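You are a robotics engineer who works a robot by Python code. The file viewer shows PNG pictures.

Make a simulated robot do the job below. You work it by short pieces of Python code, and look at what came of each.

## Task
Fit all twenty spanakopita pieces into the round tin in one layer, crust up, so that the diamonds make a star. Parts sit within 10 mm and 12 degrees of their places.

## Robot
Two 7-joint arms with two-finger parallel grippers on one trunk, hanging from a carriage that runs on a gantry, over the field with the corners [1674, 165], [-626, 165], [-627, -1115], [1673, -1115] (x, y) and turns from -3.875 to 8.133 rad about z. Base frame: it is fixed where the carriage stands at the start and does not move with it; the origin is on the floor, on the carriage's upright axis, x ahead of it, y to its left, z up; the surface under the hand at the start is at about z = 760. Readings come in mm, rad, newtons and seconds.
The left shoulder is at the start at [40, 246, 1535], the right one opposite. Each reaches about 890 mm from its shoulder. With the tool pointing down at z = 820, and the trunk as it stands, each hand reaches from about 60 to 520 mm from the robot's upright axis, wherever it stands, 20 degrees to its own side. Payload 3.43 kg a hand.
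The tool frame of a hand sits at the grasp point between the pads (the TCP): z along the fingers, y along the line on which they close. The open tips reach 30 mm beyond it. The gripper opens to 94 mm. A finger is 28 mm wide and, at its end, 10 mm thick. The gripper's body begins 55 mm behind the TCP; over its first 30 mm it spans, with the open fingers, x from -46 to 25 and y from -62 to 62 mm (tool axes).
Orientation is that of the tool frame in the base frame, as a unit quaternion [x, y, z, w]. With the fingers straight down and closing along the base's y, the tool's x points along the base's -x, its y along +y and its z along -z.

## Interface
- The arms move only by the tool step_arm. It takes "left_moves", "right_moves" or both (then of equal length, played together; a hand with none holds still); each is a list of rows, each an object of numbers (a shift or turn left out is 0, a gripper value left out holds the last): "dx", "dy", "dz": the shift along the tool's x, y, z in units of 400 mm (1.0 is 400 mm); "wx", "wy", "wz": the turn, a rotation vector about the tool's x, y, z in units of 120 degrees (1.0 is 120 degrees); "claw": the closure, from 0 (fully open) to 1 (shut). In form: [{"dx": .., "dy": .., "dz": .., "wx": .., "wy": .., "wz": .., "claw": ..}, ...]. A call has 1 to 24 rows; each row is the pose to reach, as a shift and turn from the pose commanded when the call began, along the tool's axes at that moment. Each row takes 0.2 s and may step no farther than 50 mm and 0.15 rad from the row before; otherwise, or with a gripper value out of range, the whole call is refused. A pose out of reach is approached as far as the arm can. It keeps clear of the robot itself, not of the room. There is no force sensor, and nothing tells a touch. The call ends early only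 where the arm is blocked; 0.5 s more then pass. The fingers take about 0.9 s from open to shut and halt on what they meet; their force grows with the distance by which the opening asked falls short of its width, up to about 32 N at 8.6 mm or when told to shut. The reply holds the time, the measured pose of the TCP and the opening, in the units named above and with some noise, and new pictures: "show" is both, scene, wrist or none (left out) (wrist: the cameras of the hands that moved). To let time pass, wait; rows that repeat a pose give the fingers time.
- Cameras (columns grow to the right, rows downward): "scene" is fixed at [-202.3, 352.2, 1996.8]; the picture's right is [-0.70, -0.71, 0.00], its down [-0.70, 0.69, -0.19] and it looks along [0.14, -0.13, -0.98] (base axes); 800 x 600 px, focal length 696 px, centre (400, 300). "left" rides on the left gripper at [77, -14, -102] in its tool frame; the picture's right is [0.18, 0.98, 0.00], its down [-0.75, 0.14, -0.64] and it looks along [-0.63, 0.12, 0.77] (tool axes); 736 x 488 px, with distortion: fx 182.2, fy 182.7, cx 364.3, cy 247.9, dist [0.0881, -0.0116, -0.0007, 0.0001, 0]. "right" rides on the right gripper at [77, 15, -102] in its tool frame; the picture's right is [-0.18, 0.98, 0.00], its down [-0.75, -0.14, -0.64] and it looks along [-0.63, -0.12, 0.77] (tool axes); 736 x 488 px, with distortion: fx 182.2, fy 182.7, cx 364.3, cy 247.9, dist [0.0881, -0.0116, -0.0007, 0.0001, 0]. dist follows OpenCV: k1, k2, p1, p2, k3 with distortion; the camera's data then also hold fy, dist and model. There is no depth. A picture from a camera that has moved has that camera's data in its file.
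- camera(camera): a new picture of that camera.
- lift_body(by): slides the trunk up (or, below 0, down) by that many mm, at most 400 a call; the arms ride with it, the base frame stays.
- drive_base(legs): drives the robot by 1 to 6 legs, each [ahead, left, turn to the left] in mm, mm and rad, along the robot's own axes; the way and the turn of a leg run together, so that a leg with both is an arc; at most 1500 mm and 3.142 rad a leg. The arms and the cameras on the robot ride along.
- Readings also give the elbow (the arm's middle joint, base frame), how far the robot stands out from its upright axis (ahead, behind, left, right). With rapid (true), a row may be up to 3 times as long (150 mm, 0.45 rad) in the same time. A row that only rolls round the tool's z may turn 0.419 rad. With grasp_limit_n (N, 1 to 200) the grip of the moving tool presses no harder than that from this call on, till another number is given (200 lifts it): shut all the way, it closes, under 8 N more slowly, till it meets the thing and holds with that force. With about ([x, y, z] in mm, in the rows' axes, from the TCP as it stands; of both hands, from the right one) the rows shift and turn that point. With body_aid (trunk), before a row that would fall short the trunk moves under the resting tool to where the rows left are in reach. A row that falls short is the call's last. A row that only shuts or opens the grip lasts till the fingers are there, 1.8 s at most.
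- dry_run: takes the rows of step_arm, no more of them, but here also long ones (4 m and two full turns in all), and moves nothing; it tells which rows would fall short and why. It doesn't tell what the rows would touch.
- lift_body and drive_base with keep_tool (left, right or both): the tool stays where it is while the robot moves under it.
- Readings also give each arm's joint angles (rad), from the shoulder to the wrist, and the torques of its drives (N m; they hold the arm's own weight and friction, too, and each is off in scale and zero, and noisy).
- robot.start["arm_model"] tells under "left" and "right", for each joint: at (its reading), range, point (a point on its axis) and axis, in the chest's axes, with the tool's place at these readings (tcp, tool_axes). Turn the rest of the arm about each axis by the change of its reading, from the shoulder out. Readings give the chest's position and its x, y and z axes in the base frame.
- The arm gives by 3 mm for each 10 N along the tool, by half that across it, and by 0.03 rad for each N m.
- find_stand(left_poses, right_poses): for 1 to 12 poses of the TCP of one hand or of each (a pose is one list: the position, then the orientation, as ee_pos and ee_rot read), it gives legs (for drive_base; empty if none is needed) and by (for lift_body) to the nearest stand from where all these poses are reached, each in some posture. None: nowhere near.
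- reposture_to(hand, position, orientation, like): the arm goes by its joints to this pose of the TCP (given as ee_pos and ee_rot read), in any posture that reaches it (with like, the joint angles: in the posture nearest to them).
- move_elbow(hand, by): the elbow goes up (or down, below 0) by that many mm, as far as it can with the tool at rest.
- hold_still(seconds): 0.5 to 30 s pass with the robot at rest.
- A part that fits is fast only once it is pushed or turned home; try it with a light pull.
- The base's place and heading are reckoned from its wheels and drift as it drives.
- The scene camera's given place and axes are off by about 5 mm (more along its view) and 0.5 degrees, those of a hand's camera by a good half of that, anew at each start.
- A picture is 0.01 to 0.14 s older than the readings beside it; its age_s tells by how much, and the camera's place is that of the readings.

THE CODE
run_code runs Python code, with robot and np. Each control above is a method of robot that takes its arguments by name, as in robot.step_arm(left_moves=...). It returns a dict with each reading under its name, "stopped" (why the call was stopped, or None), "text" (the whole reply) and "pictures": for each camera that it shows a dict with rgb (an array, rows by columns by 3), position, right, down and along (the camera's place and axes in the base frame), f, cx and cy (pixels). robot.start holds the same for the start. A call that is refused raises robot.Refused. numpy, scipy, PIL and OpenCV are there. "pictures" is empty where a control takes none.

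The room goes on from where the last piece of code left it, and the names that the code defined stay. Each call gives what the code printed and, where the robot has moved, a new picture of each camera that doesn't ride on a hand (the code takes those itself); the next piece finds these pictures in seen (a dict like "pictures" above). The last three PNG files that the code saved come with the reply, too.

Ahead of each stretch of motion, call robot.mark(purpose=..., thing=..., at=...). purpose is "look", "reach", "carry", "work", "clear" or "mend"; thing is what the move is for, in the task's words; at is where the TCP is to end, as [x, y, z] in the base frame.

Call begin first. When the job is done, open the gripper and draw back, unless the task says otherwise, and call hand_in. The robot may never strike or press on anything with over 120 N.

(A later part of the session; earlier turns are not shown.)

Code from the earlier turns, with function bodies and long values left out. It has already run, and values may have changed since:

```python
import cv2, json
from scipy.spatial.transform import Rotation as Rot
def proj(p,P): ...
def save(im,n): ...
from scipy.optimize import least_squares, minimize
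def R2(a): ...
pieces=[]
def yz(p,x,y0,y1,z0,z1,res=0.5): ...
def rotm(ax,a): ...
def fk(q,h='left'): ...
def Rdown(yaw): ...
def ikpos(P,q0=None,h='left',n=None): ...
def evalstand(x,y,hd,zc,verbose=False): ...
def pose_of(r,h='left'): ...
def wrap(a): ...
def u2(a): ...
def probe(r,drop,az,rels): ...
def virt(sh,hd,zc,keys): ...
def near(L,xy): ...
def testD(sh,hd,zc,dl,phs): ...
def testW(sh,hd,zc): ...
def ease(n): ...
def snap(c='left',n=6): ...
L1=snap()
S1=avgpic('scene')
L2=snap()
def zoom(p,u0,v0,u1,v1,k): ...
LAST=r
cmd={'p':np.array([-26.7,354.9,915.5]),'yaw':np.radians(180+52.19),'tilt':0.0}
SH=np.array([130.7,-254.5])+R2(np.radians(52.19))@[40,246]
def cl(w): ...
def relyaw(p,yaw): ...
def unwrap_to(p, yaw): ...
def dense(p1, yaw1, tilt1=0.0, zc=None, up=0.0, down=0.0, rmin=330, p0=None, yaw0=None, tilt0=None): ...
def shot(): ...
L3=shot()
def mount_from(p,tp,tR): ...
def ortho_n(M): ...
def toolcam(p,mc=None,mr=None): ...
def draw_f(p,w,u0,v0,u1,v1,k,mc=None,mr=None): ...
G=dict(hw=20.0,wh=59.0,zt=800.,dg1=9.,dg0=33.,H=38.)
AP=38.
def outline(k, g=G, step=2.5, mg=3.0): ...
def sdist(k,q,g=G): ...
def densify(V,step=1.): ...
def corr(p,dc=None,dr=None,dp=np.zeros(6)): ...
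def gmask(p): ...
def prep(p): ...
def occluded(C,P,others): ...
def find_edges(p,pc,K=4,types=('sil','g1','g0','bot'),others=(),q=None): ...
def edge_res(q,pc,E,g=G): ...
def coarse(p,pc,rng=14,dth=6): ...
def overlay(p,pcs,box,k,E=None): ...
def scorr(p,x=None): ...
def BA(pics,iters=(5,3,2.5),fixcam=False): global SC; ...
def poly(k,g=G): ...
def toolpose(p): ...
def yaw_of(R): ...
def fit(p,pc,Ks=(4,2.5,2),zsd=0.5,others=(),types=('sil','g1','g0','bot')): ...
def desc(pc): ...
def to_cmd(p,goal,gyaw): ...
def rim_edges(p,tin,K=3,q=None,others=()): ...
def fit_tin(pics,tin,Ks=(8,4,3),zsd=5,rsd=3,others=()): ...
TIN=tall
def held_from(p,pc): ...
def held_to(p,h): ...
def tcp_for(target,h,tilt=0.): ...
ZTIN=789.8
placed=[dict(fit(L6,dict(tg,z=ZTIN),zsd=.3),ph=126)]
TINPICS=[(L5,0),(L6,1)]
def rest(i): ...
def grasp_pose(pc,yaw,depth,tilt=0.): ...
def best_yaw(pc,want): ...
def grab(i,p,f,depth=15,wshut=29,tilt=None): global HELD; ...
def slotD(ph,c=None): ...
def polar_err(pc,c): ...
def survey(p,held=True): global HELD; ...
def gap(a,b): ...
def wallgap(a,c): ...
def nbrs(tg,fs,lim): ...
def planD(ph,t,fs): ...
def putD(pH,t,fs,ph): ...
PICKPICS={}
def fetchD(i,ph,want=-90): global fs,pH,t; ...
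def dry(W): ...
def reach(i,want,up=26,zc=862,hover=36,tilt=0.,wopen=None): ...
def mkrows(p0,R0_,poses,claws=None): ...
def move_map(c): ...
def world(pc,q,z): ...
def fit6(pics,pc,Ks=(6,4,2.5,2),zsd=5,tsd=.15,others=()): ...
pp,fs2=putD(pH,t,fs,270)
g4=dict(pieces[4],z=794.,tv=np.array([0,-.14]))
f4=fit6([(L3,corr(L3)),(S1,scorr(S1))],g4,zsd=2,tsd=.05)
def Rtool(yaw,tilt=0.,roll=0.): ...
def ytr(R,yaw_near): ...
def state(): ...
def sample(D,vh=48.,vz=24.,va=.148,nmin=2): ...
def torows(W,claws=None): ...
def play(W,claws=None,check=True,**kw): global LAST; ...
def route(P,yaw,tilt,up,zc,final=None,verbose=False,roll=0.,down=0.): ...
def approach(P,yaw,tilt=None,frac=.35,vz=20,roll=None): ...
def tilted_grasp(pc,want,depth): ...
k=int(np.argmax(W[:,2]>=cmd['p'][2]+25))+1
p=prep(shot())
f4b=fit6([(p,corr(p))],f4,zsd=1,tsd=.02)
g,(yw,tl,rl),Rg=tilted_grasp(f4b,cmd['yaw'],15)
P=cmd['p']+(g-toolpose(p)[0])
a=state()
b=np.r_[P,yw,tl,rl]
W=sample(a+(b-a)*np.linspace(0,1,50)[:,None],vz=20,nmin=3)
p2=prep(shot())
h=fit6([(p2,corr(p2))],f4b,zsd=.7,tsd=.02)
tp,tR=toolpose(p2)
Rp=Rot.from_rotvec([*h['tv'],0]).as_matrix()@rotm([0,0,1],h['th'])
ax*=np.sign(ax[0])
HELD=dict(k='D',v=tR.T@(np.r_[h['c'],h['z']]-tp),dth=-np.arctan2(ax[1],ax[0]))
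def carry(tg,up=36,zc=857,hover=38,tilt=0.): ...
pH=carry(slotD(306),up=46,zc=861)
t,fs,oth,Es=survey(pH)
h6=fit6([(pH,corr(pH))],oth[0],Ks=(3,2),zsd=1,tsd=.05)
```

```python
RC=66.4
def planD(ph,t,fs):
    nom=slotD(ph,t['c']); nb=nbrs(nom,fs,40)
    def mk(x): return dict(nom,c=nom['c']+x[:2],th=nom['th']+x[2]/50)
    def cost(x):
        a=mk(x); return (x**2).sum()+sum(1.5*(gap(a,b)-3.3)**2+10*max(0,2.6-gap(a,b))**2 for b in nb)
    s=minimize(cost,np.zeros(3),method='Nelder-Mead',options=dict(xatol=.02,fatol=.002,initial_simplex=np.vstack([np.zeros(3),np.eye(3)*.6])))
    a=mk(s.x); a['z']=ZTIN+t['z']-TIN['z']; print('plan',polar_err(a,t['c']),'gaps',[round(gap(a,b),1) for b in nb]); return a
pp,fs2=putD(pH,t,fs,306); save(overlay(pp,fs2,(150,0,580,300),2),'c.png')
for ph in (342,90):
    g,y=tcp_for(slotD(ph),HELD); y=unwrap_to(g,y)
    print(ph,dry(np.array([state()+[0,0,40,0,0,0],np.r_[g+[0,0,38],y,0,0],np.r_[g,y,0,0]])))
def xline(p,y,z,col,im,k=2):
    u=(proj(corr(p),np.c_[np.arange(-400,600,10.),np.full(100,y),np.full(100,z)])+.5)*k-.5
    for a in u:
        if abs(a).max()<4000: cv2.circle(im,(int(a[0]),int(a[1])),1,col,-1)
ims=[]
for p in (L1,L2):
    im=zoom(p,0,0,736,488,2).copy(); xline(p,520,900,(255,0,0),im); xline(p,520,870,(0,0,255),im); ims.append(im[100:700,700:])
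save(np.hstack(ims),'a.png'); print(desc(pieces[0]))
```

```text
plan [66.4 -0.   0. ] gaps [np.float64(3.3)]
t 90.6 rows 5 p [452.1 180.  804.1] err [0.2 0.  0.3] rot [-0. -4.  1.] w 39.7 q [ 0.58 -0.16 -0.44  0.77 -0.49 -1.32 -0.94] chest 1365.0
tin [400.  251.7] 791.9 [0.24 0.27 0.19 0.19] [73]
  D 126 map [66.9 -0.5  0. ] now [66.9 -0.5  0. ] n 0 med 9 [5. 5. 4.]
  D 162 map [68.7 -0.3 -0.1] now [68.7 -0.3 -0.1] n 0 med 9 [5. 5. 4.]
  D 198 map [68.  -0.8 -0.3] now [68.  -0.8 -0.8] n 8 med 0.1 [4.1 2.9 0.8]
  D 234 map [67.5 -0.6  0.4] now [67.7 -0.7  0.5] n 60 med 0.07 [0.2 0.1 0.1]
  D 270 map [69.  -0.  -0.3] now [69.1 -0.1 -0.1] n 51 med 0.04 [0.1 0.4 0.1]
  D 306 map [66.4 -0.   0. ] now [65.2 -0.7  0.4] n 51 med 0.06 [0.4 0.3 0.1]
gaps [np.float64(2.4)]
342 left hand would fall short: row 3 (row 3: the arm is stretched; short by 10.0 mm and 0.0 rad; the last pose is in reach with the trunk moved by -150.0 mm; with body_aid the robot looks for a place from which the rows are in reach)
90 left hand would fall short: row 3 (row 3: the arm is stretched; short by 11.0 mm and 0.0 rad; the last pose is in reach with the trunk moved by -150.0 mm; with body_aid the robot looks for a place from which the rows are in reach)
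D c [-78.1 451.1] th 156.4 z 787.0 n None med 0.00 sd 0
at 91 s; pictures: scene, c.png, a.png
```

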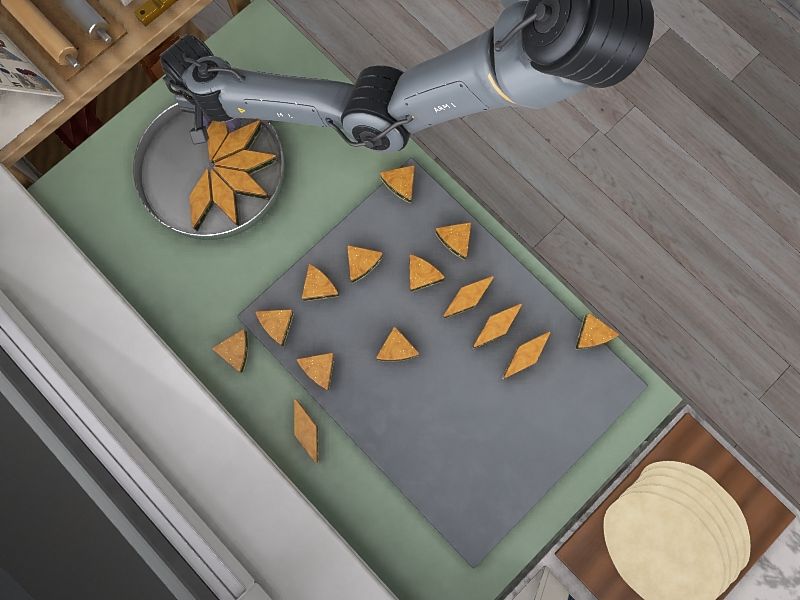

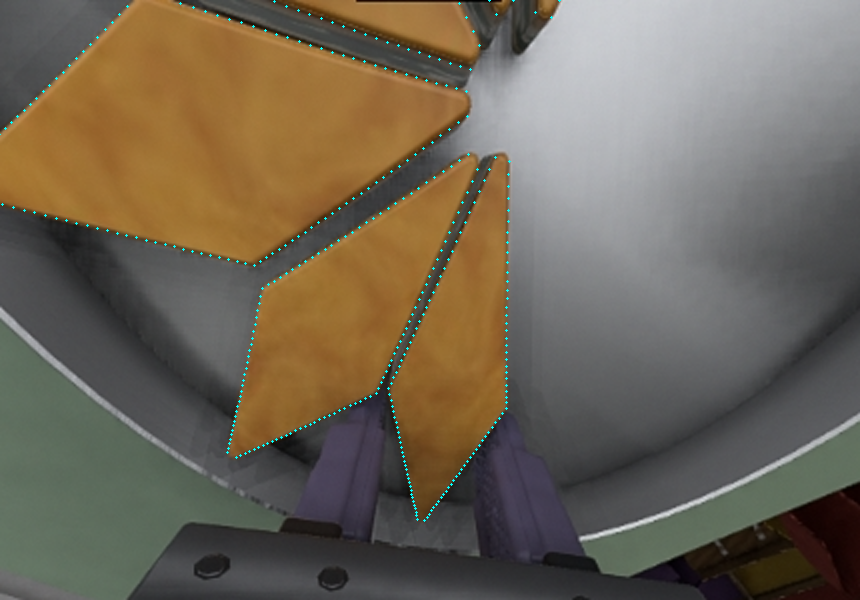

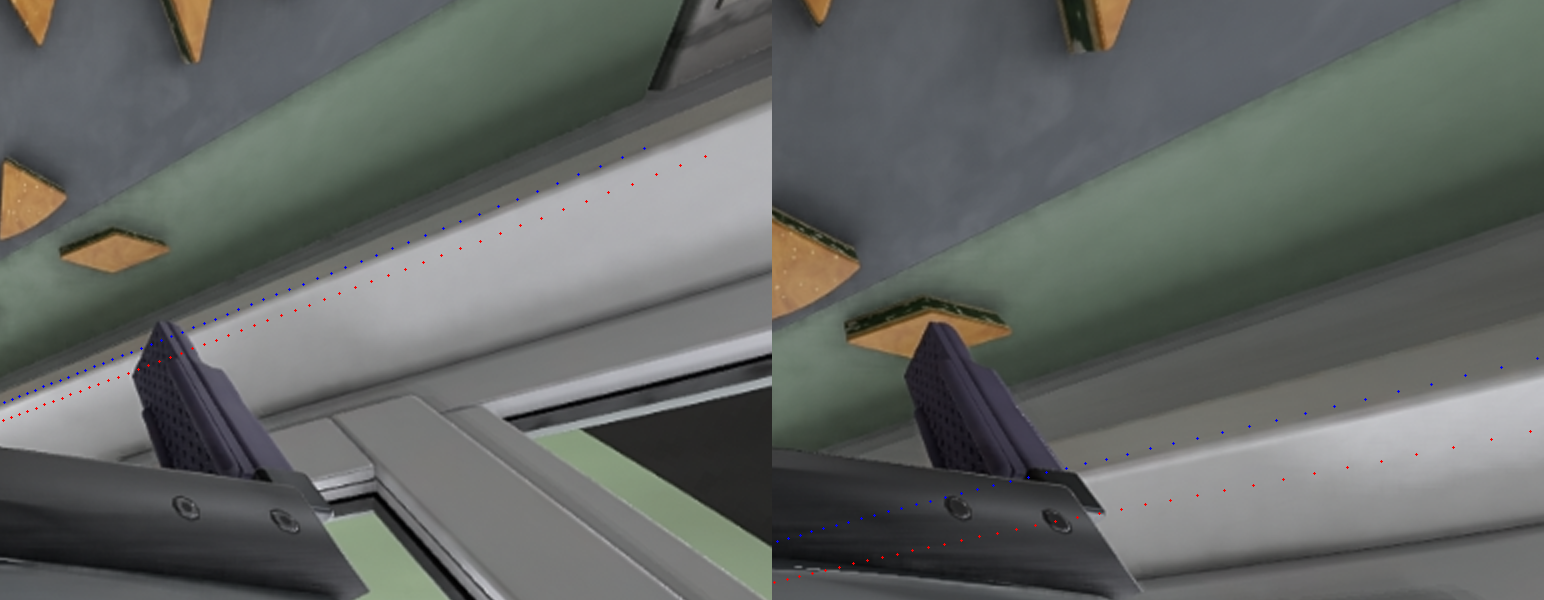

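```python
HD=np.radians(52.19)
def virt2(sh,hd,keys,dz=0):
    sh=np.array(sh,float); s0=state()
    a0=np.arctan2(s0[1]-SH[1],s0[0]-SH[0]); prev=np.array([np.linalg.norm(s0[:2]-SH),a0,852,relyaw(s0[:3],s0[3])]); base=s0[3]-(a0+prev[3])
    W=[np.r_[s0[:2],852,s0[3],0,0]]
    for (x,y,z,yaw) in keys:
        az=np.arctan2(y-sh[1],x-sh[0]); cur=np.array([np.hypot(x-sh[0],y-sh[1]),az%(2*np.pi)-hd+HD,z-dz,wrap(yaw-az-np.pi)])
        n=max(1,int(np.ceil(abs(cur[1]-prev[1])/.4)),int(np.ceil(abs(cur[3]-prev[3])/1.)))
        for s in np.linspace(0,1,n+1)[1:]:
            r,a,zz,re=prev+(cur-prev)*s; W.append(np.r_[SH+r*u2(a),zz,base+a+re,0,0])
        prev=cur
    return dry(np.array(W)).replace('left hand would fall short','')[:120]+f' /{len(W)}'
def test_stand(sh,hd,dids,dphs,wids,wphs,dz=0):
    print('stand',sh,np.degrees(hd).round())
    for i,want in dids:
        pc=pieces[i]; y=best_yaw(pc,np.radians(want)); g=grasp_pose(pc,y,15)
        tx=virt2(sh,hd,[(*g[:2],855,y),(*g,y)],dz)
        if not tx.startswith('every'): print(' D',i,tx)
    for ph in dphs:
        g=TIN['c']+89*u2(np.radians(ph)); y=np.radians(ph+180); tx=virt2(sh,hd,[(*g,850,y),(*g,803,y)],dz)
        if not tx.startswith('every'): print(' slot',ph,tx)
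    for i in wids:
        pc=pieces[i]
        for sg in (1,-1):
            y=pc['th']+sg*np.pi/2; g=grasp_pose(pc,y,8); tx=virt2(sh,hd,[(*g[:2],862,y),(*g,y)],dz)
            if not tx.startswith('every'): print(' W',i,pc['c'].round(),np.degrees(wrap(y)).round(),tx)
    for ph in wphs:
        for sg in (1,-1):
            g=TIN['c']+103*u2(np.radians(ph)); y=np.radians(ph+sg*90); tx=virt2(sh,hd,[(*g,855,y),(*g,820,y)],dz)
            if not tx.startswith('every'): print(' wslot',ph,sg,tx)
print([(i,p['k'],p['c'].round().tolist(),round(np.degrees(p['th'])%360)) for i,p in enumerate(pieces) if not p.get('gone')])
test_stand((90,-110),np.radians(60),[(0,156),(14,-90),(15,-90),(16,-90)],[342,18,54,90],[1,2,3,8,9,11,13,19],[0,36,72,108,144,288,324])
```

```text
[(0, 'D', [-78.0, 451.0], 156), (1, 'W', [114.0, 448.0], 223), (2, 'W', [-16.0, 363.0], 92), (3, 'W', [96.0, 364.0], 85), (8, 'W', [95.0, 262.0], 270), (9, 'W', [-85.0, 240.0], 142), (11, 'W', [72.0, 176.0], 178), (13, 'W', [-22.0, 112.0], 280), (14, 'D', [-251.0, 84.0], 90), (15, 'D', [-179.0, 84.0], 88), (16, 'D', [-107.0, 85.0], 85), (17, 'W', [-15.0, 22.0], 92), (18, 'W', [131.0, 16.0], 95), (19, 'W', [-308.0, -29.0], 153)]
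stand (90, -110) 60.0
at 91 s; pictures: scene
```

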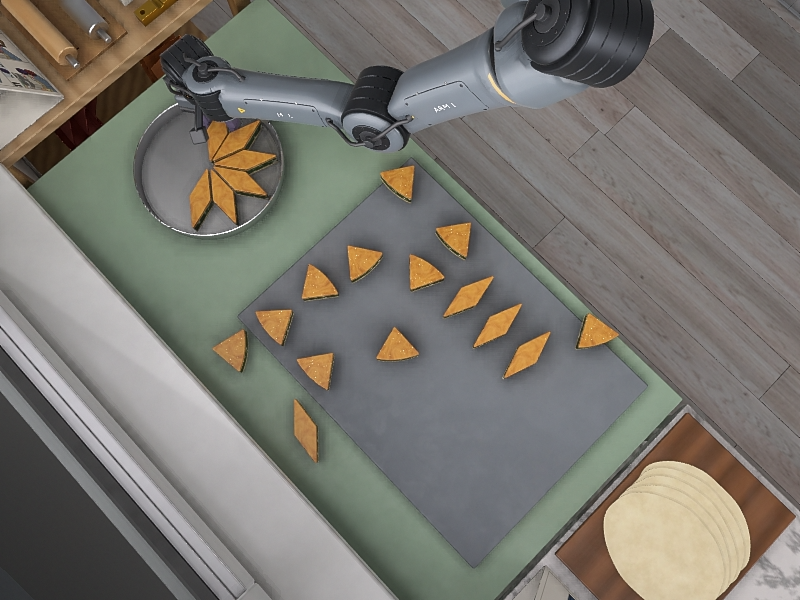

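```python
def reach(i,want,up=26,zc=862,hover=36,tilt=0.,wopen=None,dep=None):
    pc=pieces[i]; yaw=best_yaw(pc,want); dep=dep or (15 if pc['k']=='D' else 8)
    g=grasp_pose(pc,yaw,dep,tilt); P=g+[0,0,hover]
    W=route(P,yaw,tilt,up,zc,g)
    wopen=wopen or (54 if pc['k']=='D' else 76)
    k=int(np.argmax(W[:,2]>=cmd['p'][2]+up-1))+1
    robot.mark(purpose='reach',thing='spanakopita '+('diamond' if pc['k']=='D' else 'wedge'),at=g.round(1).tolist())
    play(W,[None]*k+[cl(wopen)]*(len(W)-k),check=False)
    p=prep(shot()); f=fit(p,coarse(p,pc,8,4.5),zsd=3,others=rest(i)); print('seen',desc(f),'shift',(f['c']-pc['c']).round(1)); PICKPICS[i]=[p]
    return p,f
p,f=reach(0,np.radians(156),hover=40,wopen=50)
im=overlay(p,[f],(0,0,736,488),2,f['E']); xline(p,520,876,(255,0,0),im); save(im,'a.png')
rr=robot.camera(camera='right')['pictures']['right']; save(rr['rgb'],'r.png')
```

```text
t 94.5 rows 17 p [-58.1 441.5 841.7] err [-0.2 -0.8 -0.3] rot [ 0.  2. -1.] w 49.4 q [ 0.31  0.33  0.73  1.09 -0.78 -1.53 -1.33] chest 1365.1
seen D c [-78.6 451.6] th 156.1 z 786.2 n 66 med 0.05 sd [0.76 0.13 0.22 1.06] shift [-0.5  0.6]
at 94 s; pictures: scene, a.png, r.png
```

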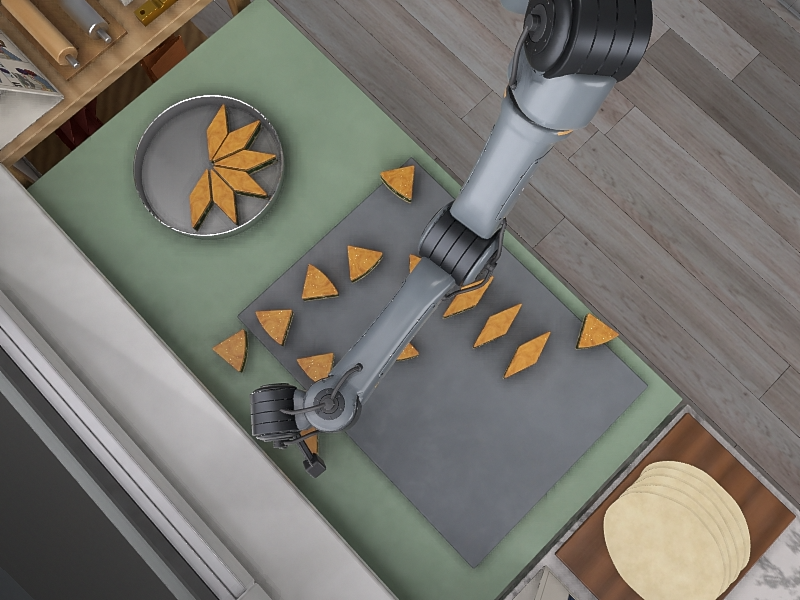

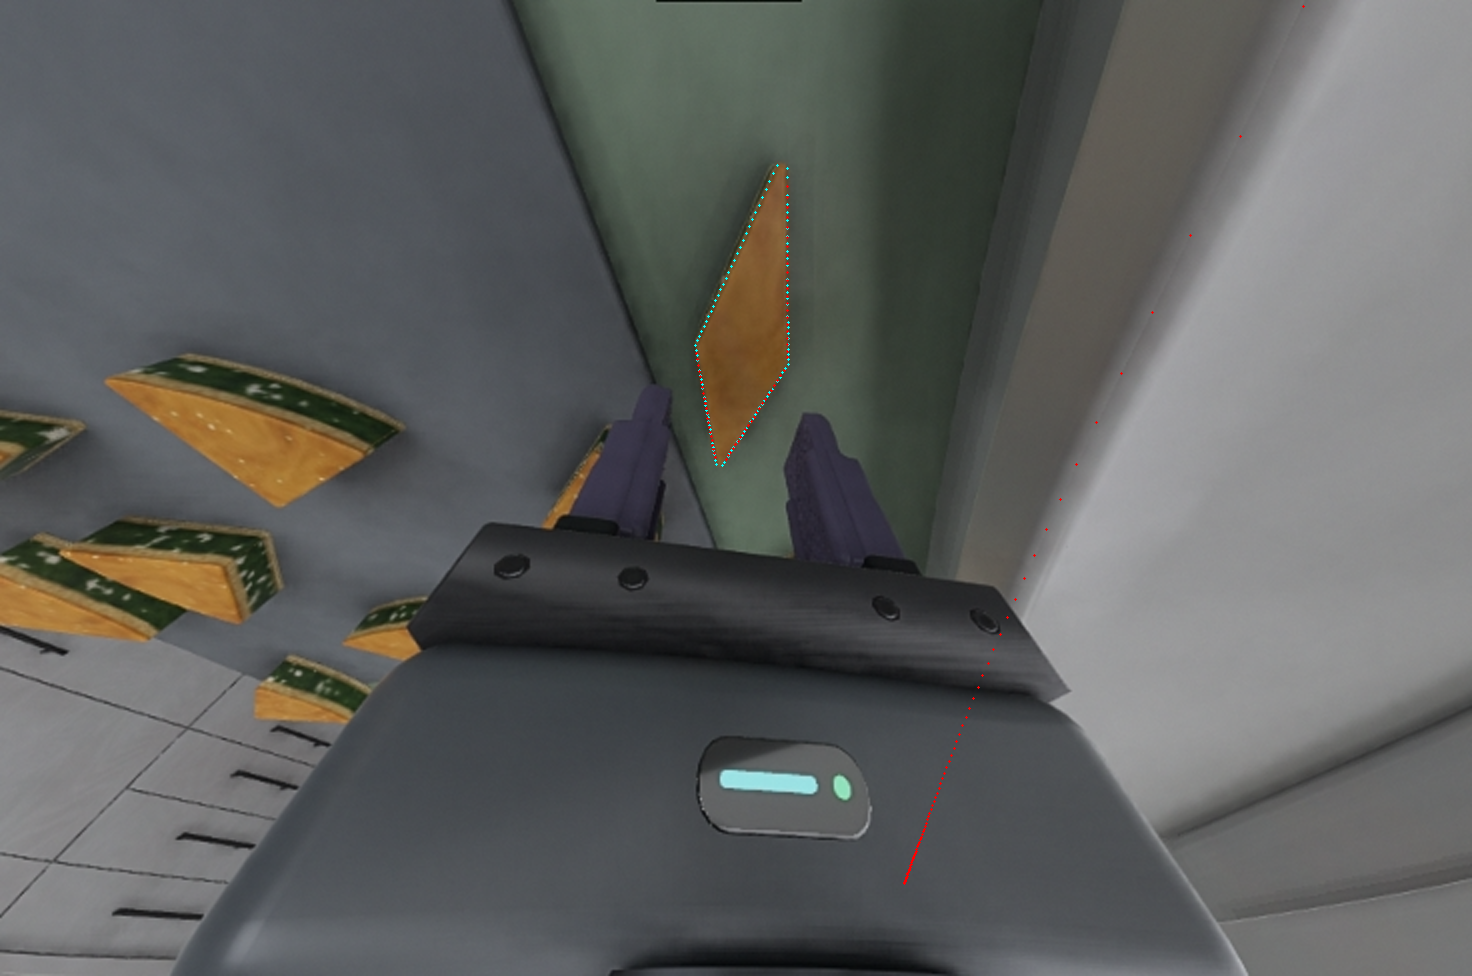

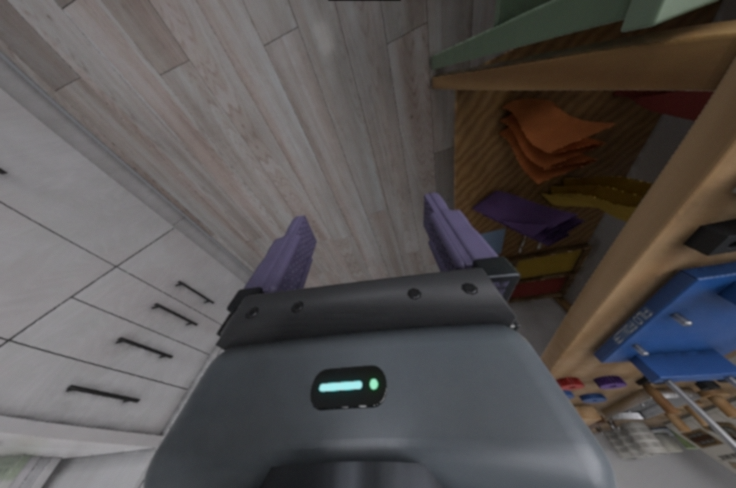

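```python
p2,h=grab(0,p,f); assert 31<LAST['left_width']<38
def base_of(r):
    ax=np.array(r['chest axes']); return np.array(r['chest position'][:2]),np.arctan2(ax[0][1],ax[0][0])
B0=(np.array([130.5,-254.6]),HD)
def drive_to(sh,hd):
    global B0,SH,HD,LAST
    goal=np.array(sh)-R2(hd)@[40,246]; dh=hd-B0[1]
    al=R2(-B0[1]-dh/2)@(goal-B0[0])/(np.sinc(dh/2/np.pi))
    r=robot.drive_base(legs=[[float(al[0]),float(al[1]),float(dh)]]); LAST=r
    b=base_of(r); print(r['stopped'],'base',b[0],np.degrees(b[1]).round(2),'wanted',goal.round(1),r['robot x, y, heading'],'chest z',r['chest position'][2])
    cmd['p'][:2]=b[0]+R2(b[1]-B0[1])@(cmd['p'][:2]-B0[0]); cmd['yaw']+=b[1]-B0[1]
    B0=b; HD=b[1]; SH=b[0]+R2(HD)@[40,246]
    pp,R=pose_of(r); print('ee-cmd',(pp-cmd['p']).round(1),(Rot.from_matrix(R@Rtool(*state()[3:]).T).as_rotvec()*1e3).round(0))
    return r
print(base_of(LAST),B0)
shB,hdB=np.array([90,-110.]),np.radians(60)
goal,y=tcp_for(slotD(342),HELD)
P=np.r_[SH+R2(HD-hdB)@(goal[:2]-shB),goal[2]+42]; y0=y+HD-hdB
W=route(P,y0,0,798+28+HELD['v'][2]+6-cmd['p'][2],857); print(P,len(W))
robot.mark(purpose='carry',thing='spanakopita diamond',at=goal.round(1).tolist())
play(W,check=False)
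drive_to(shB,hdB)
pH=prep(shot())
tt,_=fit_tin([(pH,None)],TIN,Ks=(10,6,3),zsd=.5,rsd=.2,others=placed); print(tt)
move_map(tt['c']); t,fs,oth,Es=survey(pH)
save(overlay(pH,fs+oth,(100,0,640,300),2.5,[e for a in fs+oth for e in a['E']]),'b.png')
```

```text
t 97.2 rows 5 p [-58.1 442.6 800.1] err [ 0.8  0.1 -1.7] rot [-3.  5.  2.] w 34.8 q [ 0.3   0.39  0.61  0.95 -0.7  -1.38 -1.34] chest 1365.0
held [21.1 -0.1 14.1] -0.3 n 44 med 0.04
(array([ 130.4, -254.7]), np.float64(0.9108144027987048)) (array([ 130.5, -254.6]), np.float64(0.9108873366158405))
[397.10976894 206.56366528 845.90170793] 15
t 100.5 rows 15 p [396.5 205.3 845.9] err [-0.6 -1.3 -0. ] rot [-6.  1.  1.] w 34.8 q [ 0.4  -0.11 -0.24  1.15 -0.5  -1.57 -0.58] chest 1365.0
None base [ 282.1 -269.1] 59.91 wanted [ 283.  -267.6] [282.0, -272.2, 1.046] chest z 1364.3
ee-cmd [0.3 0.9 0.9] [ 0.  2. -1.]
{'c': array([400.68635407, 252.64313835]), 'z': np.float64(792.7241140389073), 'r': np.float64(138.91508190665232), 'sd': array([0.28, 0.1 , 0.23, 0.18]), 'n': [92], 'med': np.float64(0.13540982449500547)}
held [21.5 -0.1 14.1] -0.1 n 44 med 0.07
tin [400.7 252.6] 792.7 [0.28 0.1  0.23 0.18] [91]
  D 126 map [66.9 -0.5  0. ] now [66.9 -0.5  0. ] n 0 med 9 [5. 5. 4.]
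  D 162 map [68.7 -0.3 -0.1] now [68.7 -0.3 -0.1] n 0 med 9 [5. 5. 4.]
  D 198 map [68.  -0.8 -0.3] now [68.4 -2.   0.2] n 4 med 0.02 [4.2 3.5 2.5]
  D 234 map [67.5 -0.6  0.4] now [67.5 -0.6  0.5] n 6 med 0.02 [4.  3.  0.4]
  D 270 map [69.  -0.  -0.3] now [69.  -0.1 -0.1] n 66 med 0.05 [0.1 0.2 0.1]
  D 306 map [65.2 -0.7  0.4] now [65.5 -0.8  0.3] n 66 med 0.05 [0.2 0.2 0.1]
at 102 s; pictures: scene, b.png
```

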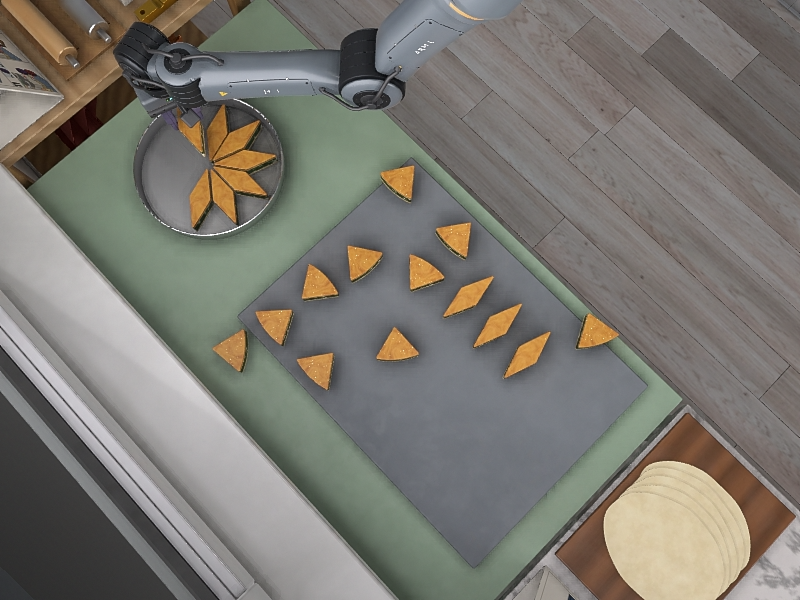

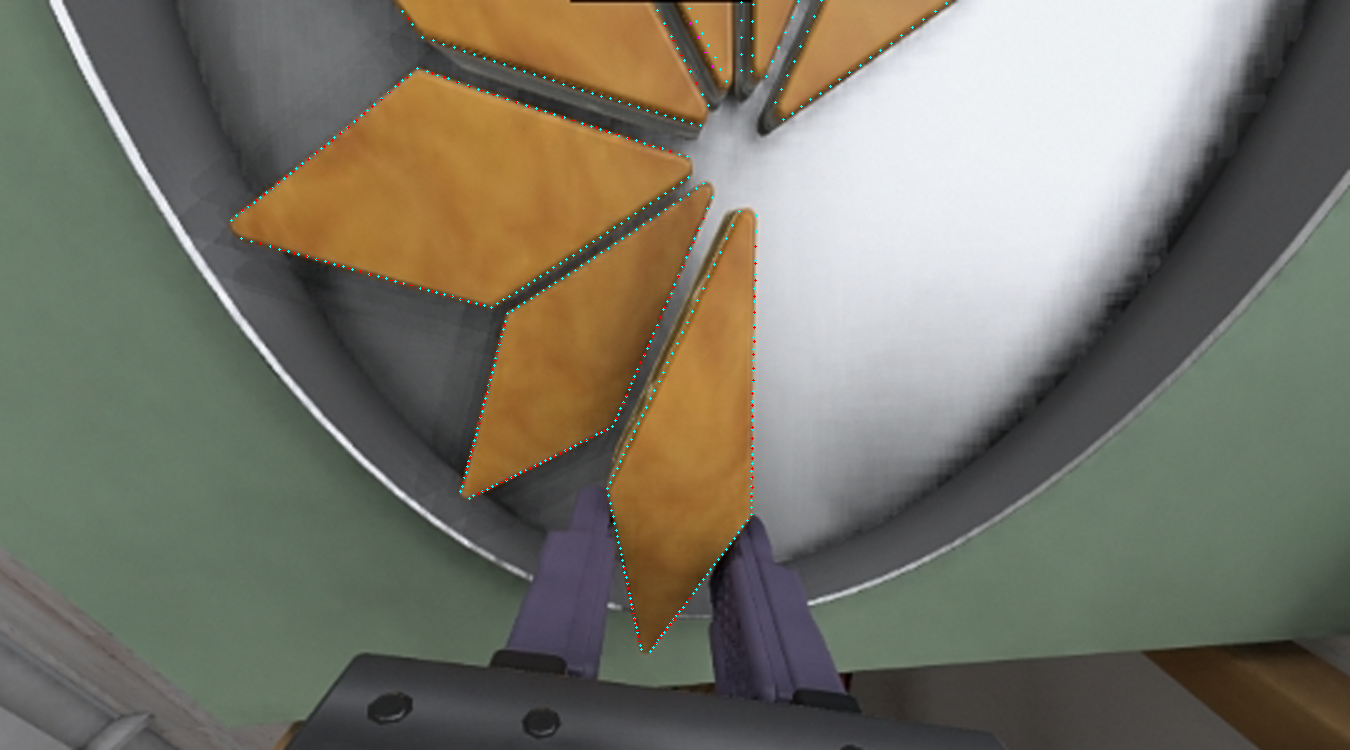

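```python
RC=67.0
def fetchD(i,ph,want=-90):
    global pH,t,fs
    p,f=reach(i,np.radians(want))
    save(overlay(p,[f],(150,0,580,300),2,f['E']),'a.png')
    assert f['n']>30 and f['med']<.3 and abs(f['z']-pieces[i]['z'])<3
    p2,h=grab(i,p,f); PICKPICS[i].append(p2)
    assert 31<LAST['left_width']<38
    pH=carry(slotD(ph)); t,fs,oth,Es=survey(pH)
    save(overlay(pH,fs+oth,(100,0,640,300),2,[e for a in fs+oth for e in a['E']]),'b.png')
pp,fs2=putD(pH,t,fs,342); save(overlay(pp,fs2,(150,0,580,300),2),'c.png')
fetchD(16,18)
```

```text
plan [67.  -0.1 -0. ] gaps [np.float64(3.4)]
t 103.7 rows 6 p [485.8 223.9 805.5] err [ 0.7 -0.1  1.3] rot [0. 2. 1.] w 39.9 q [ 0.44 -0.08 -0.32  1.01 -0.46 -1.44 -0.58] chest 1364.3
tin [400.5 253.1] 792.9 [0.32 0.11 0.19 0.19] [74]
  D 126 map [66.9 -0.5  0. ] now [66.9 -0.5  0. ] n 0 med 9 [5. 5. 4.]
  D 162 map [68.7 -0.3 -0.1] now [68.7 -0.3 -0.1] n 0 med 9 [5. 5. 4.]
  D 198 map [68.  -0.8 -0.3] now [68.  -0.8 -0.3] n 0 med 9 [5. 5. 4.]
  D 234 map [67.5 -0.6  0.4] now [67.5 -0.6  0.4] n 0 med 9 [5. 5. 4.]
  D 270 map [69.  -0.1 -0.2] now [69.  -0.2 -0.1] n 62 med 0.06 [0.1 0.2 0.1]
  D 306 map [65.4 -0.7  0.3] now [65.6 -0.9  0.1] n 54 med 0.06 [0.3 0.3 0.1]
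  D 342 map [67.  -0.1 -0. ] now [67.1 -0.6 -0. ] n 50 med 0.05 [0.4 0.1 0.1]
gaps [np.float64(3.1)]
t 108.2 rows 17 p [-105.2  106.5  850. ] err [-0.   0.1  1.1] rot [ 1. -1. -4.] w 53.8 q [-0.21 -0.21  1.01  1.97  0.59 -1.7  -1.18] chest 1364.1
seen D c [-107.8   84.4] th 84.8 z 799.1 n 66 med 0.07 sd [0.17 0.75 0.22 1.03] shift [-0.6 -0.2]
t 111.2 rows 4 p [-105.   106.6  815.2] err [1.4 0.3 1.9] rot [0. 0. 1.] w 33.9 q [-0.14 -0.23  1.08  1.86  0.57 -1.59 -1.23] chest 1364.2
held [23.8 -0.5 14.6] -0.3 n 44 med 0.06
t 115.1 rows 17 p [486.  280.4 841.8] err [-0.8 -0.9 -0.6] rot [-1.  4. -1.] w 33.9 q [ 0.52 -0.16 -0.24  0.95  0.19 -1.5  -0.63] chest 1364.2
held [24.4 -0.6 14.9] -0.1 n 39 med 0.23
tin [401.8 251.9] 792.8 [0.25 0.17 0.23 0.18] [92]
  D 126 map [66.9 -0.5  0. ] now [66.9 -0.4 -0.2] n 22 med 0.04 [4.  3.  0.2]
  D 162 map [68.7 -0.3 -0.1] now [68.7 -0.3 -0.1] n 0 med 9 [5. 5. 4.]
  D 198 map [68.  -0.8 -0.3] now [68.  -0.8 -0.3] n 0 med 9 [5. 5. 4.]
  D 234 map [67.5 -0.6  0.4] now [67.5 -0.6  0.4] n 0 med 9 [5. 5. 4.]
  D 270 map [69.  -0.1 -0.2] now [69.   0.   0.1] n 4 med 0.02 [2.3 4.8 2. ]
  D 306 map [65.4 -0.7  0.3] now [65.5 -1.   0.4] n 66 med 0.06 [0.1 0.2 0.1]
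  D 342 map [67.1 -0.6 -0. ] now [67.3 -0.8  0. ] n 65 med 0.04 [0.3 0.1 0.1]
at 115 s; pictures: scene, c.png, a.png, b.png
```

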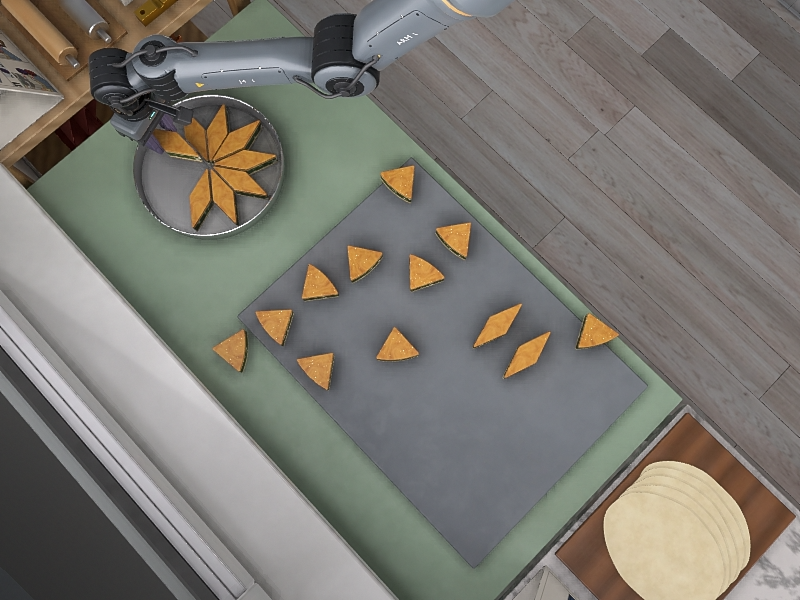

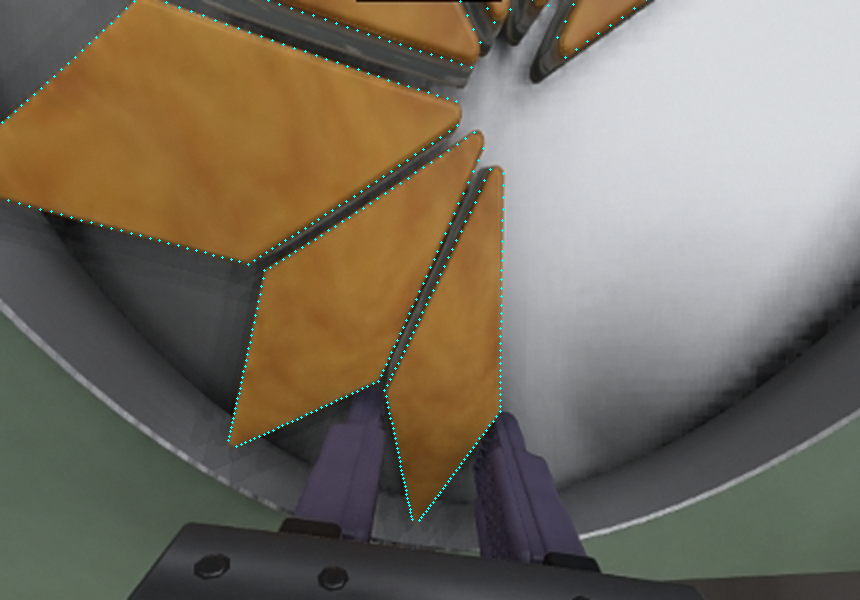

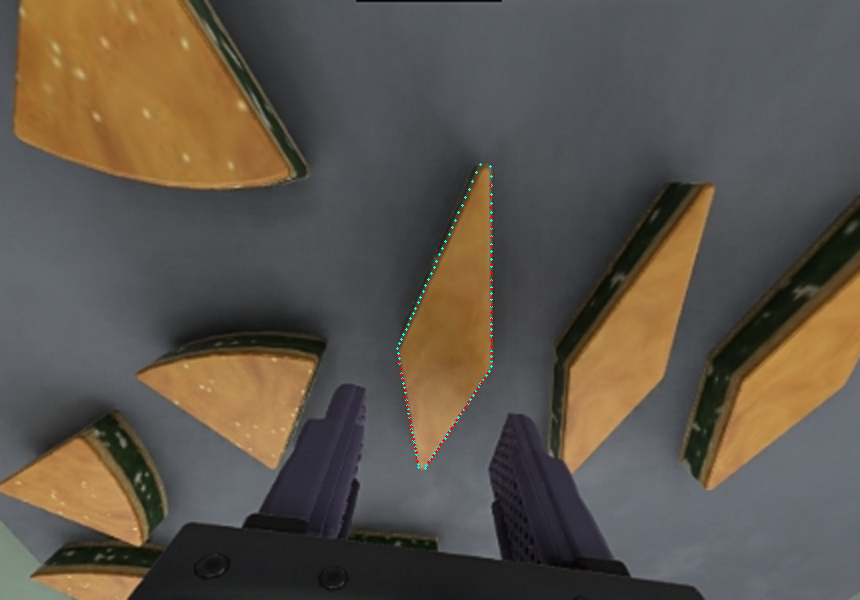

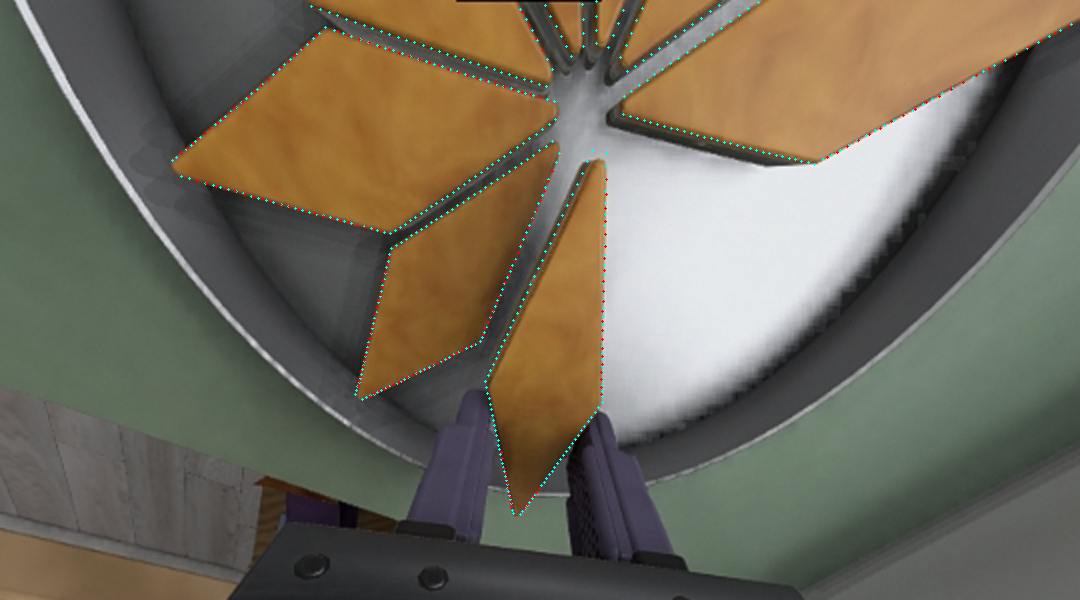

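```python
h6=fit6([(pH,corr(pH))],oth[0],Ks=(3,2,2),zsd=3,tsd=.1); print(desc(h6),np.degrees(h6['tv']).round(1),held_from(pH,h6))
h4=fit(pH,oth[0],zsd=5); print(desc(h4),held_from(pH,h4))
p2=PICKPICS[16][1]
a=overlay(pH,[h6],(320,60,440,280),5,h6['E']); b=zoom(p2,320,60,440,280,5); c=zoom(pH,320,60,440,280,5)
save(np.hstack([b,c,a]),'a.png')
```

```text
numpy/_core/fromnumeric.py:3860: RuntimeWarning: Mean of empty slice.
  return _methods._mean(a, axis=axis, dtype=dtype,
numpy/_core/_methods.py:144: RuntimeWarning: invalid value encountered in scalar divide
  ret = ret.dtype.type(ret / rcount)
D c [463.5 231.5] th 162.1 z 831.3 n 0 med nan sd [8. 8. 5. 3. 5. 5.] [-0. -0.] {'k': 'D', 'v': array([ 37.45421378, -40.64738993,  10.19551522]), 'dth': np.float64(-0.6315614940609153)}
D c [463.5 231.5] th 162.1 z 831.3 n 0 med 9.00 sd [5. 5. 4. 5.] {'k': 'D', 'v': array([ 37.45421378, -40.64738993,  10.19551522]), 'dth': np.float64(-0.631561494059909)}
at 115 s; pictures: a.png
```

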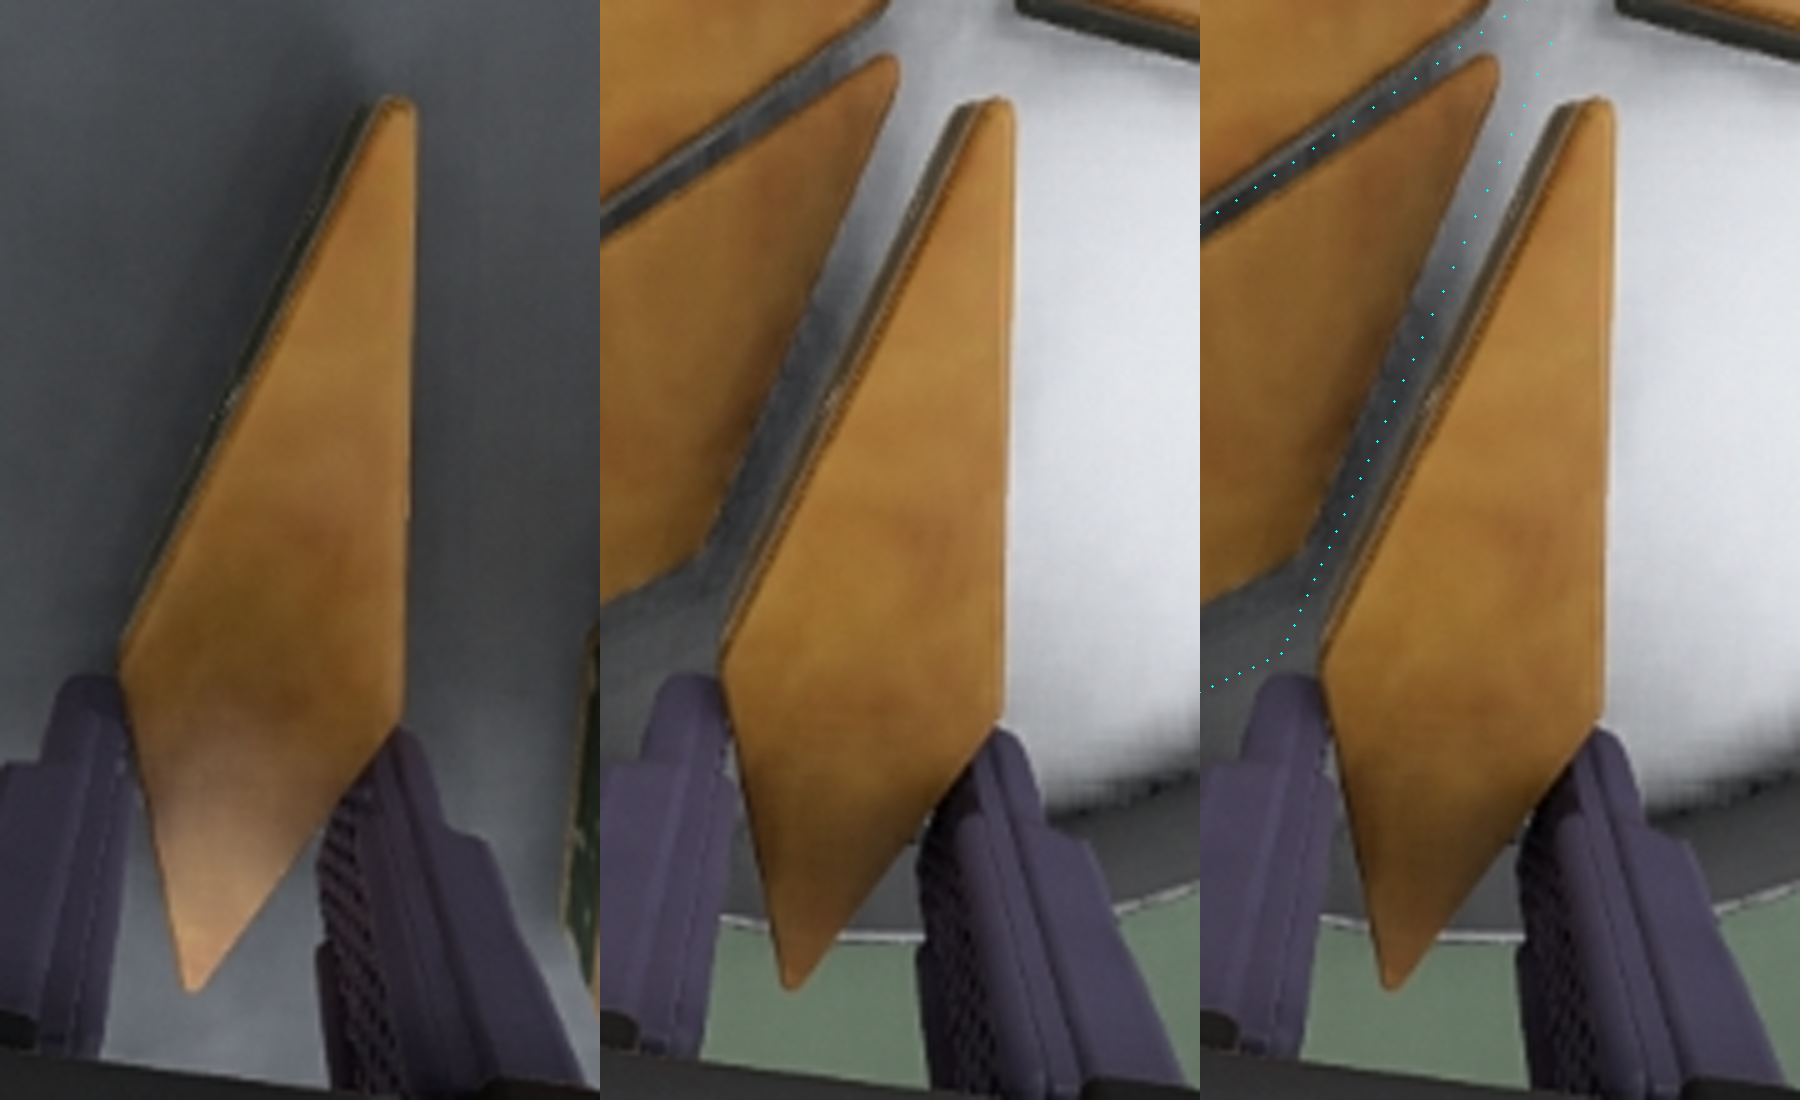

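```python
allp=[p for p,n in TINPICS]+[p for v in PICKPICS.values() for p in v]
M=np.array([p['tR'].T@(p['position']-p['tp']) for p in allp]); print(M.mean(0).round(2),M.std(0).round(2),len(M))
Er=np.array([Rot.from_matrix(p['tR'].T@toolpose(p)[1]).as_rotvec() for p in allp]); print((Er.mean(0)*1e3).round(1),(Er.std(0)*1e3).round(1))
print('cam-cmd',np.std([toolpose(p)[0]-p['cmd']['p'] for p in allp],0).round(2),np.mean([toolpose(p)[0]-p['cmd']['p'] for p in allp],0).round(2),'ee-cmd',np.std([p['tp']-p['cmd']['p'] for p in allp],0).round(2),np.mean([p['tp']-p['cmd']['p'] for p in allp],0).round(2))
MM=M.mean(0)
def shot():
    p=robot.camera(camera='left')['pictures']['left']; p=dict(p)
    p['tp'],p['tR']=pose_of(LAST); p['w']=LAST['left_width']; p['cmd']=dict(cmd); p['q']=np.array(LAST['left_joint angles'])
    p['position']=(p['position']+p['tp']+p['tR']@MM)/2
    return p
hh=fit(pH,held_to(pH,HELD),zsd=5); print(desc(hh),held_from(pH,hh))
hh=fit(pH,dict(hh,z=toolpose(pH)[0][2]-16.5),zsd=1); HELD=held_from(pH,hh); print(desc(hh),HELD)
```

```text
[  77.29  -14.49 -101.48] [0.9  0.88 1.  ] 21
[-1.3 -0.2 -0.7] [1.3 1.7 1.4]
cam-cmd [0.79 0.87 0.88] [ 0.05  0.35 -0.82] ee-cmd [0.68 0.62 0.86] [ 0.11 -0.11  0.06]
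D c [464.8 274.7] th 197.8 z 824.5 n 40 med 0.07 sd [0.93 0.69 0.25 1.09] {'k': 'D', 'v': array([22.67533518,  0.00211252, 16.91282461]), 'dth': np.float64(-0.008368146598523918)}
D c [464.7 274.6] th 197.8 z 824.6 n 40 med 0.06 sd [0.71 0.52 0.2  0.74] {'k': 'D', 'v': array([22.75268147, -0.0275263 , 16.80337749]), 'dth': np.float64(-0.007995256836778708)}
at 115 s; pictures: none, as the robot has not moved
```

```python
v_old=toolpose(pH)[0].copy(); MC0=np.array([77.3,-14.4,-101.7])
def shot():
    p=robot.camera(camera='left')['pictures']['left']; p=dict(p)
    p['tp'],p['tR']=pose_of(LAST); p['w']=LAST['left_width']; p['cmd']=dict(cmd,p=cmd['p'].copy()); p['q']=np.array(LAST['left_joint angles'])
    tc,tR=toolpose(p); p['raw']=p['position'].copy()
    m=.6*p['tp']+.4*tc
    wc=np.where(abs(m-cmd['p'])<1.6,.45,.15)
    p['position']=wc*cmd['p']+(1-wc)*m+tR@MC0
    return p
pH=prep(shot()); HELD['v'][2]=16.7
t,fs,oth,Es=survey(pH)
pp,fs2=putD(pH,t,fs,18); save(overlay(pp,fs2,(150,0,580,300),2),'c.png')
def grab(i,p,f,depth=15,wshut=29,tilt=None):
    global HELD
    pc=fit(p,dict(f,z=pieces[i]['z']),zsd=.7,others=rest(i)); tilt=cmd['tilt'] if tilt is None else tilt
    yaw=best_yaw(pc,cmd['yaw']); goal=grasp_pose(pc,yaw,depth,tilt)
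    P,y=to_cmd(p,goal,yaw); P[2]=goal[2]; W=approach(P,y,tilt)
    play(np.vstack([W,W[-1]]),[None]*len(W)+[cl(wshut)])
    p2=prep(shot()); h=fit(p2,pc,zsd=1.); HELD=held_from(p2,h); pieces[i]['gone']=1
    print('held',HELD['v'].round(1),np.degrees(HELD['dth']).round(1),'n',h['n'],'med',round(h['med'],2),'z',h['z'].round(1))
    return p2,h
fetchD(15,54)
```

```text
held [23.2 -0.3 16.8] -0.4 n 33 med 0.09
tin [402.  251.2] 792.8 [0.25 0.16 0.23 0.18] [92]
  D 126 map [66.9 -0.5  0. ] now [66.9 -0.3 -0.2] n 22 med 0.04 [4.  3.  0.2]
  D 162 map [68.7 -0.3 -0.1] now [68.7 -0.3 -0.1] n 0 med 9 [5. 5. 4.]
  D 198 map [68.  -0.8 -0.3] now [68.  -0.8 -0.3] n 0 med 9 [5. 5. 4.]
  D 234 map [67.5 -0.6  0.4] now [67.5 -0.6  0.4] n 0 med 9 [5. 5. 4.]
  D 270 map [69.  -0.1 -0.2] now [69.  -0.   0.1] n 4 med 0.02 [2.3 4.8 2. ]
  D 306 map [65.4 -0.7  0.3] now [65.6 -1.1  0.4] n 66 med 0.05 [0.1 0.2 0.1]
  D 342 map [67.1 -0.6 -0. ] now [67.3 -0.8  0. ] n 61 med 0.05 [0.3 0.1 0.1]
plan [66.9 -0.3  0.4] gaps [np.float64(3.5)]
t 116.5 rows 5 p [487.5 280.8 807.2] err [-0.5  1.3  0.3] rot [8. 1. 1.] w 39.0 q [ 0.55 -0.18 -0.21  0.79  0.24 -1.36 -0.68] chest 1365.3
tin [401.  251.5] 793.3 [0.29 0.17 0.19 0.19] [76]
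  D 126 map [66.9 -0.5  0. ] now [66.5 -0.4 -0.1] n 58 med 0.23 [0.2 0.3 0.2]
  D 162 map [68.7 -0.3 -0.1] now [68.7 -0.3 -0.1] n 0 med 9 [5. 5. 4.]
  D 198 map [68.  -0.8 -0.3] now [68.  -0.8 -0.3] n 0 med 9 [5. 5. 4.]
  D 234 map [67.5 -0.6  0.4] now [67.5 -0.6  0.4] n 0 med 9 [5. 5. 4.]
  D 270 map [69.  -0.1 -0.2] now [69.  -0.1 -0.2] n 0 med 9 [5. 5. 4.]
  D 306 map [65.5 -0.9  0.4] now [65.7 -1.1  0.4] n 49 med 0.07 [0.1 0.2 0.1]
  D 342 map [67.2 -0.7 -0. ] now [67.4 -0.8 -0.1] n 59 med 0.06 [0.3 0.1 0.1]
  D 18 map [66.9 -0.3  0.4] now [68.8  0.2  0.5] n 48 med 0.07 [0.4 0.3 0.1]
gaps [np.float64(4.4)]
t 120.8 rows 19 p [-178.5  106.5  851.1] err [-0.2  0.2  2.2] rot [ 3. -0. -5.] w 54.0 q [-0.1  -0.1   1.25  1.83  0.49 -1.71 -1.25] chest 1365.8
seen D c [-180.5   84.7] th 87.5 z 798.6 n 66 med 0.06 sd [0.21 0.77 0.22 1.06] shift [-1.2  0.4]
t 123.7 rows 4 p [-178.9  107.3  814. ] err [0.5 0.5 0.9] rot [-0. -3.  0.] w 34.1 q [-0.04 -0.11  1.3   1.72  0.47 -1.6  -1.28] chest 1365.8
held [22.9 -0.3 15.3] -0.2 n 43 med 0.05 z 798.4
t 127.7 rows 18 p [455.3 325.7 844.4] err [2.1 0.1 1.3] rot [-2. -1.  2.] w 34.1 q [ 0.6  -0.16 -0.13  0.84  0.47 -1.44 -0.36] chest 1365.3
held [23.  -0.3 15.5] -0.2 n 32 med 0.09
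tin [401.6 251.2] 792.5 [0.15 0.27 0.23 0.18] [88]
  D 126 map [66.9 -0.5  0. ] now [66.9 -0.7 -0. ] n 66 med 0.1 [0.2 0.2 0.1]
  D 162 map [68.7 -0.3 -0.1] now [68.3  0.2 -0.3] n 28 med 0.07 [0.5 0.1 0.2]
  D 198 map [68.  -0.8 -0.3] now [68.  -0.8 -0.3] n 0 med 9 [5. 5. 4.]
  D 234 map [67.5 -0.6  0.4] now [67.5 -0.6  0.4] n 0 med 9 [5. 5. 4.]
  D 270 map [69.  -0.1 -0.2] now [69.  -0.1 -0.2] n 0 med 9 [5. 5. 4.]
  D 306 map [65.5 -0.9  0.4] now [65.8 -1.9  0.3] n 20 med 0.08 [4.1 2.9 0.3]
  D 342 map [67.2 -0.7 -0. ] now [67.4 -0.7  0. ] n 66 med 0.07 [0.2 0.1 0.1]
  D 18 map [68.8  0.2  0.5] now [69.1  0.   0.4] n 43 med 0.06 [0.3 0.2 0.1]
at 128 s; pictures: scene, c.png, a.png, b.png
```

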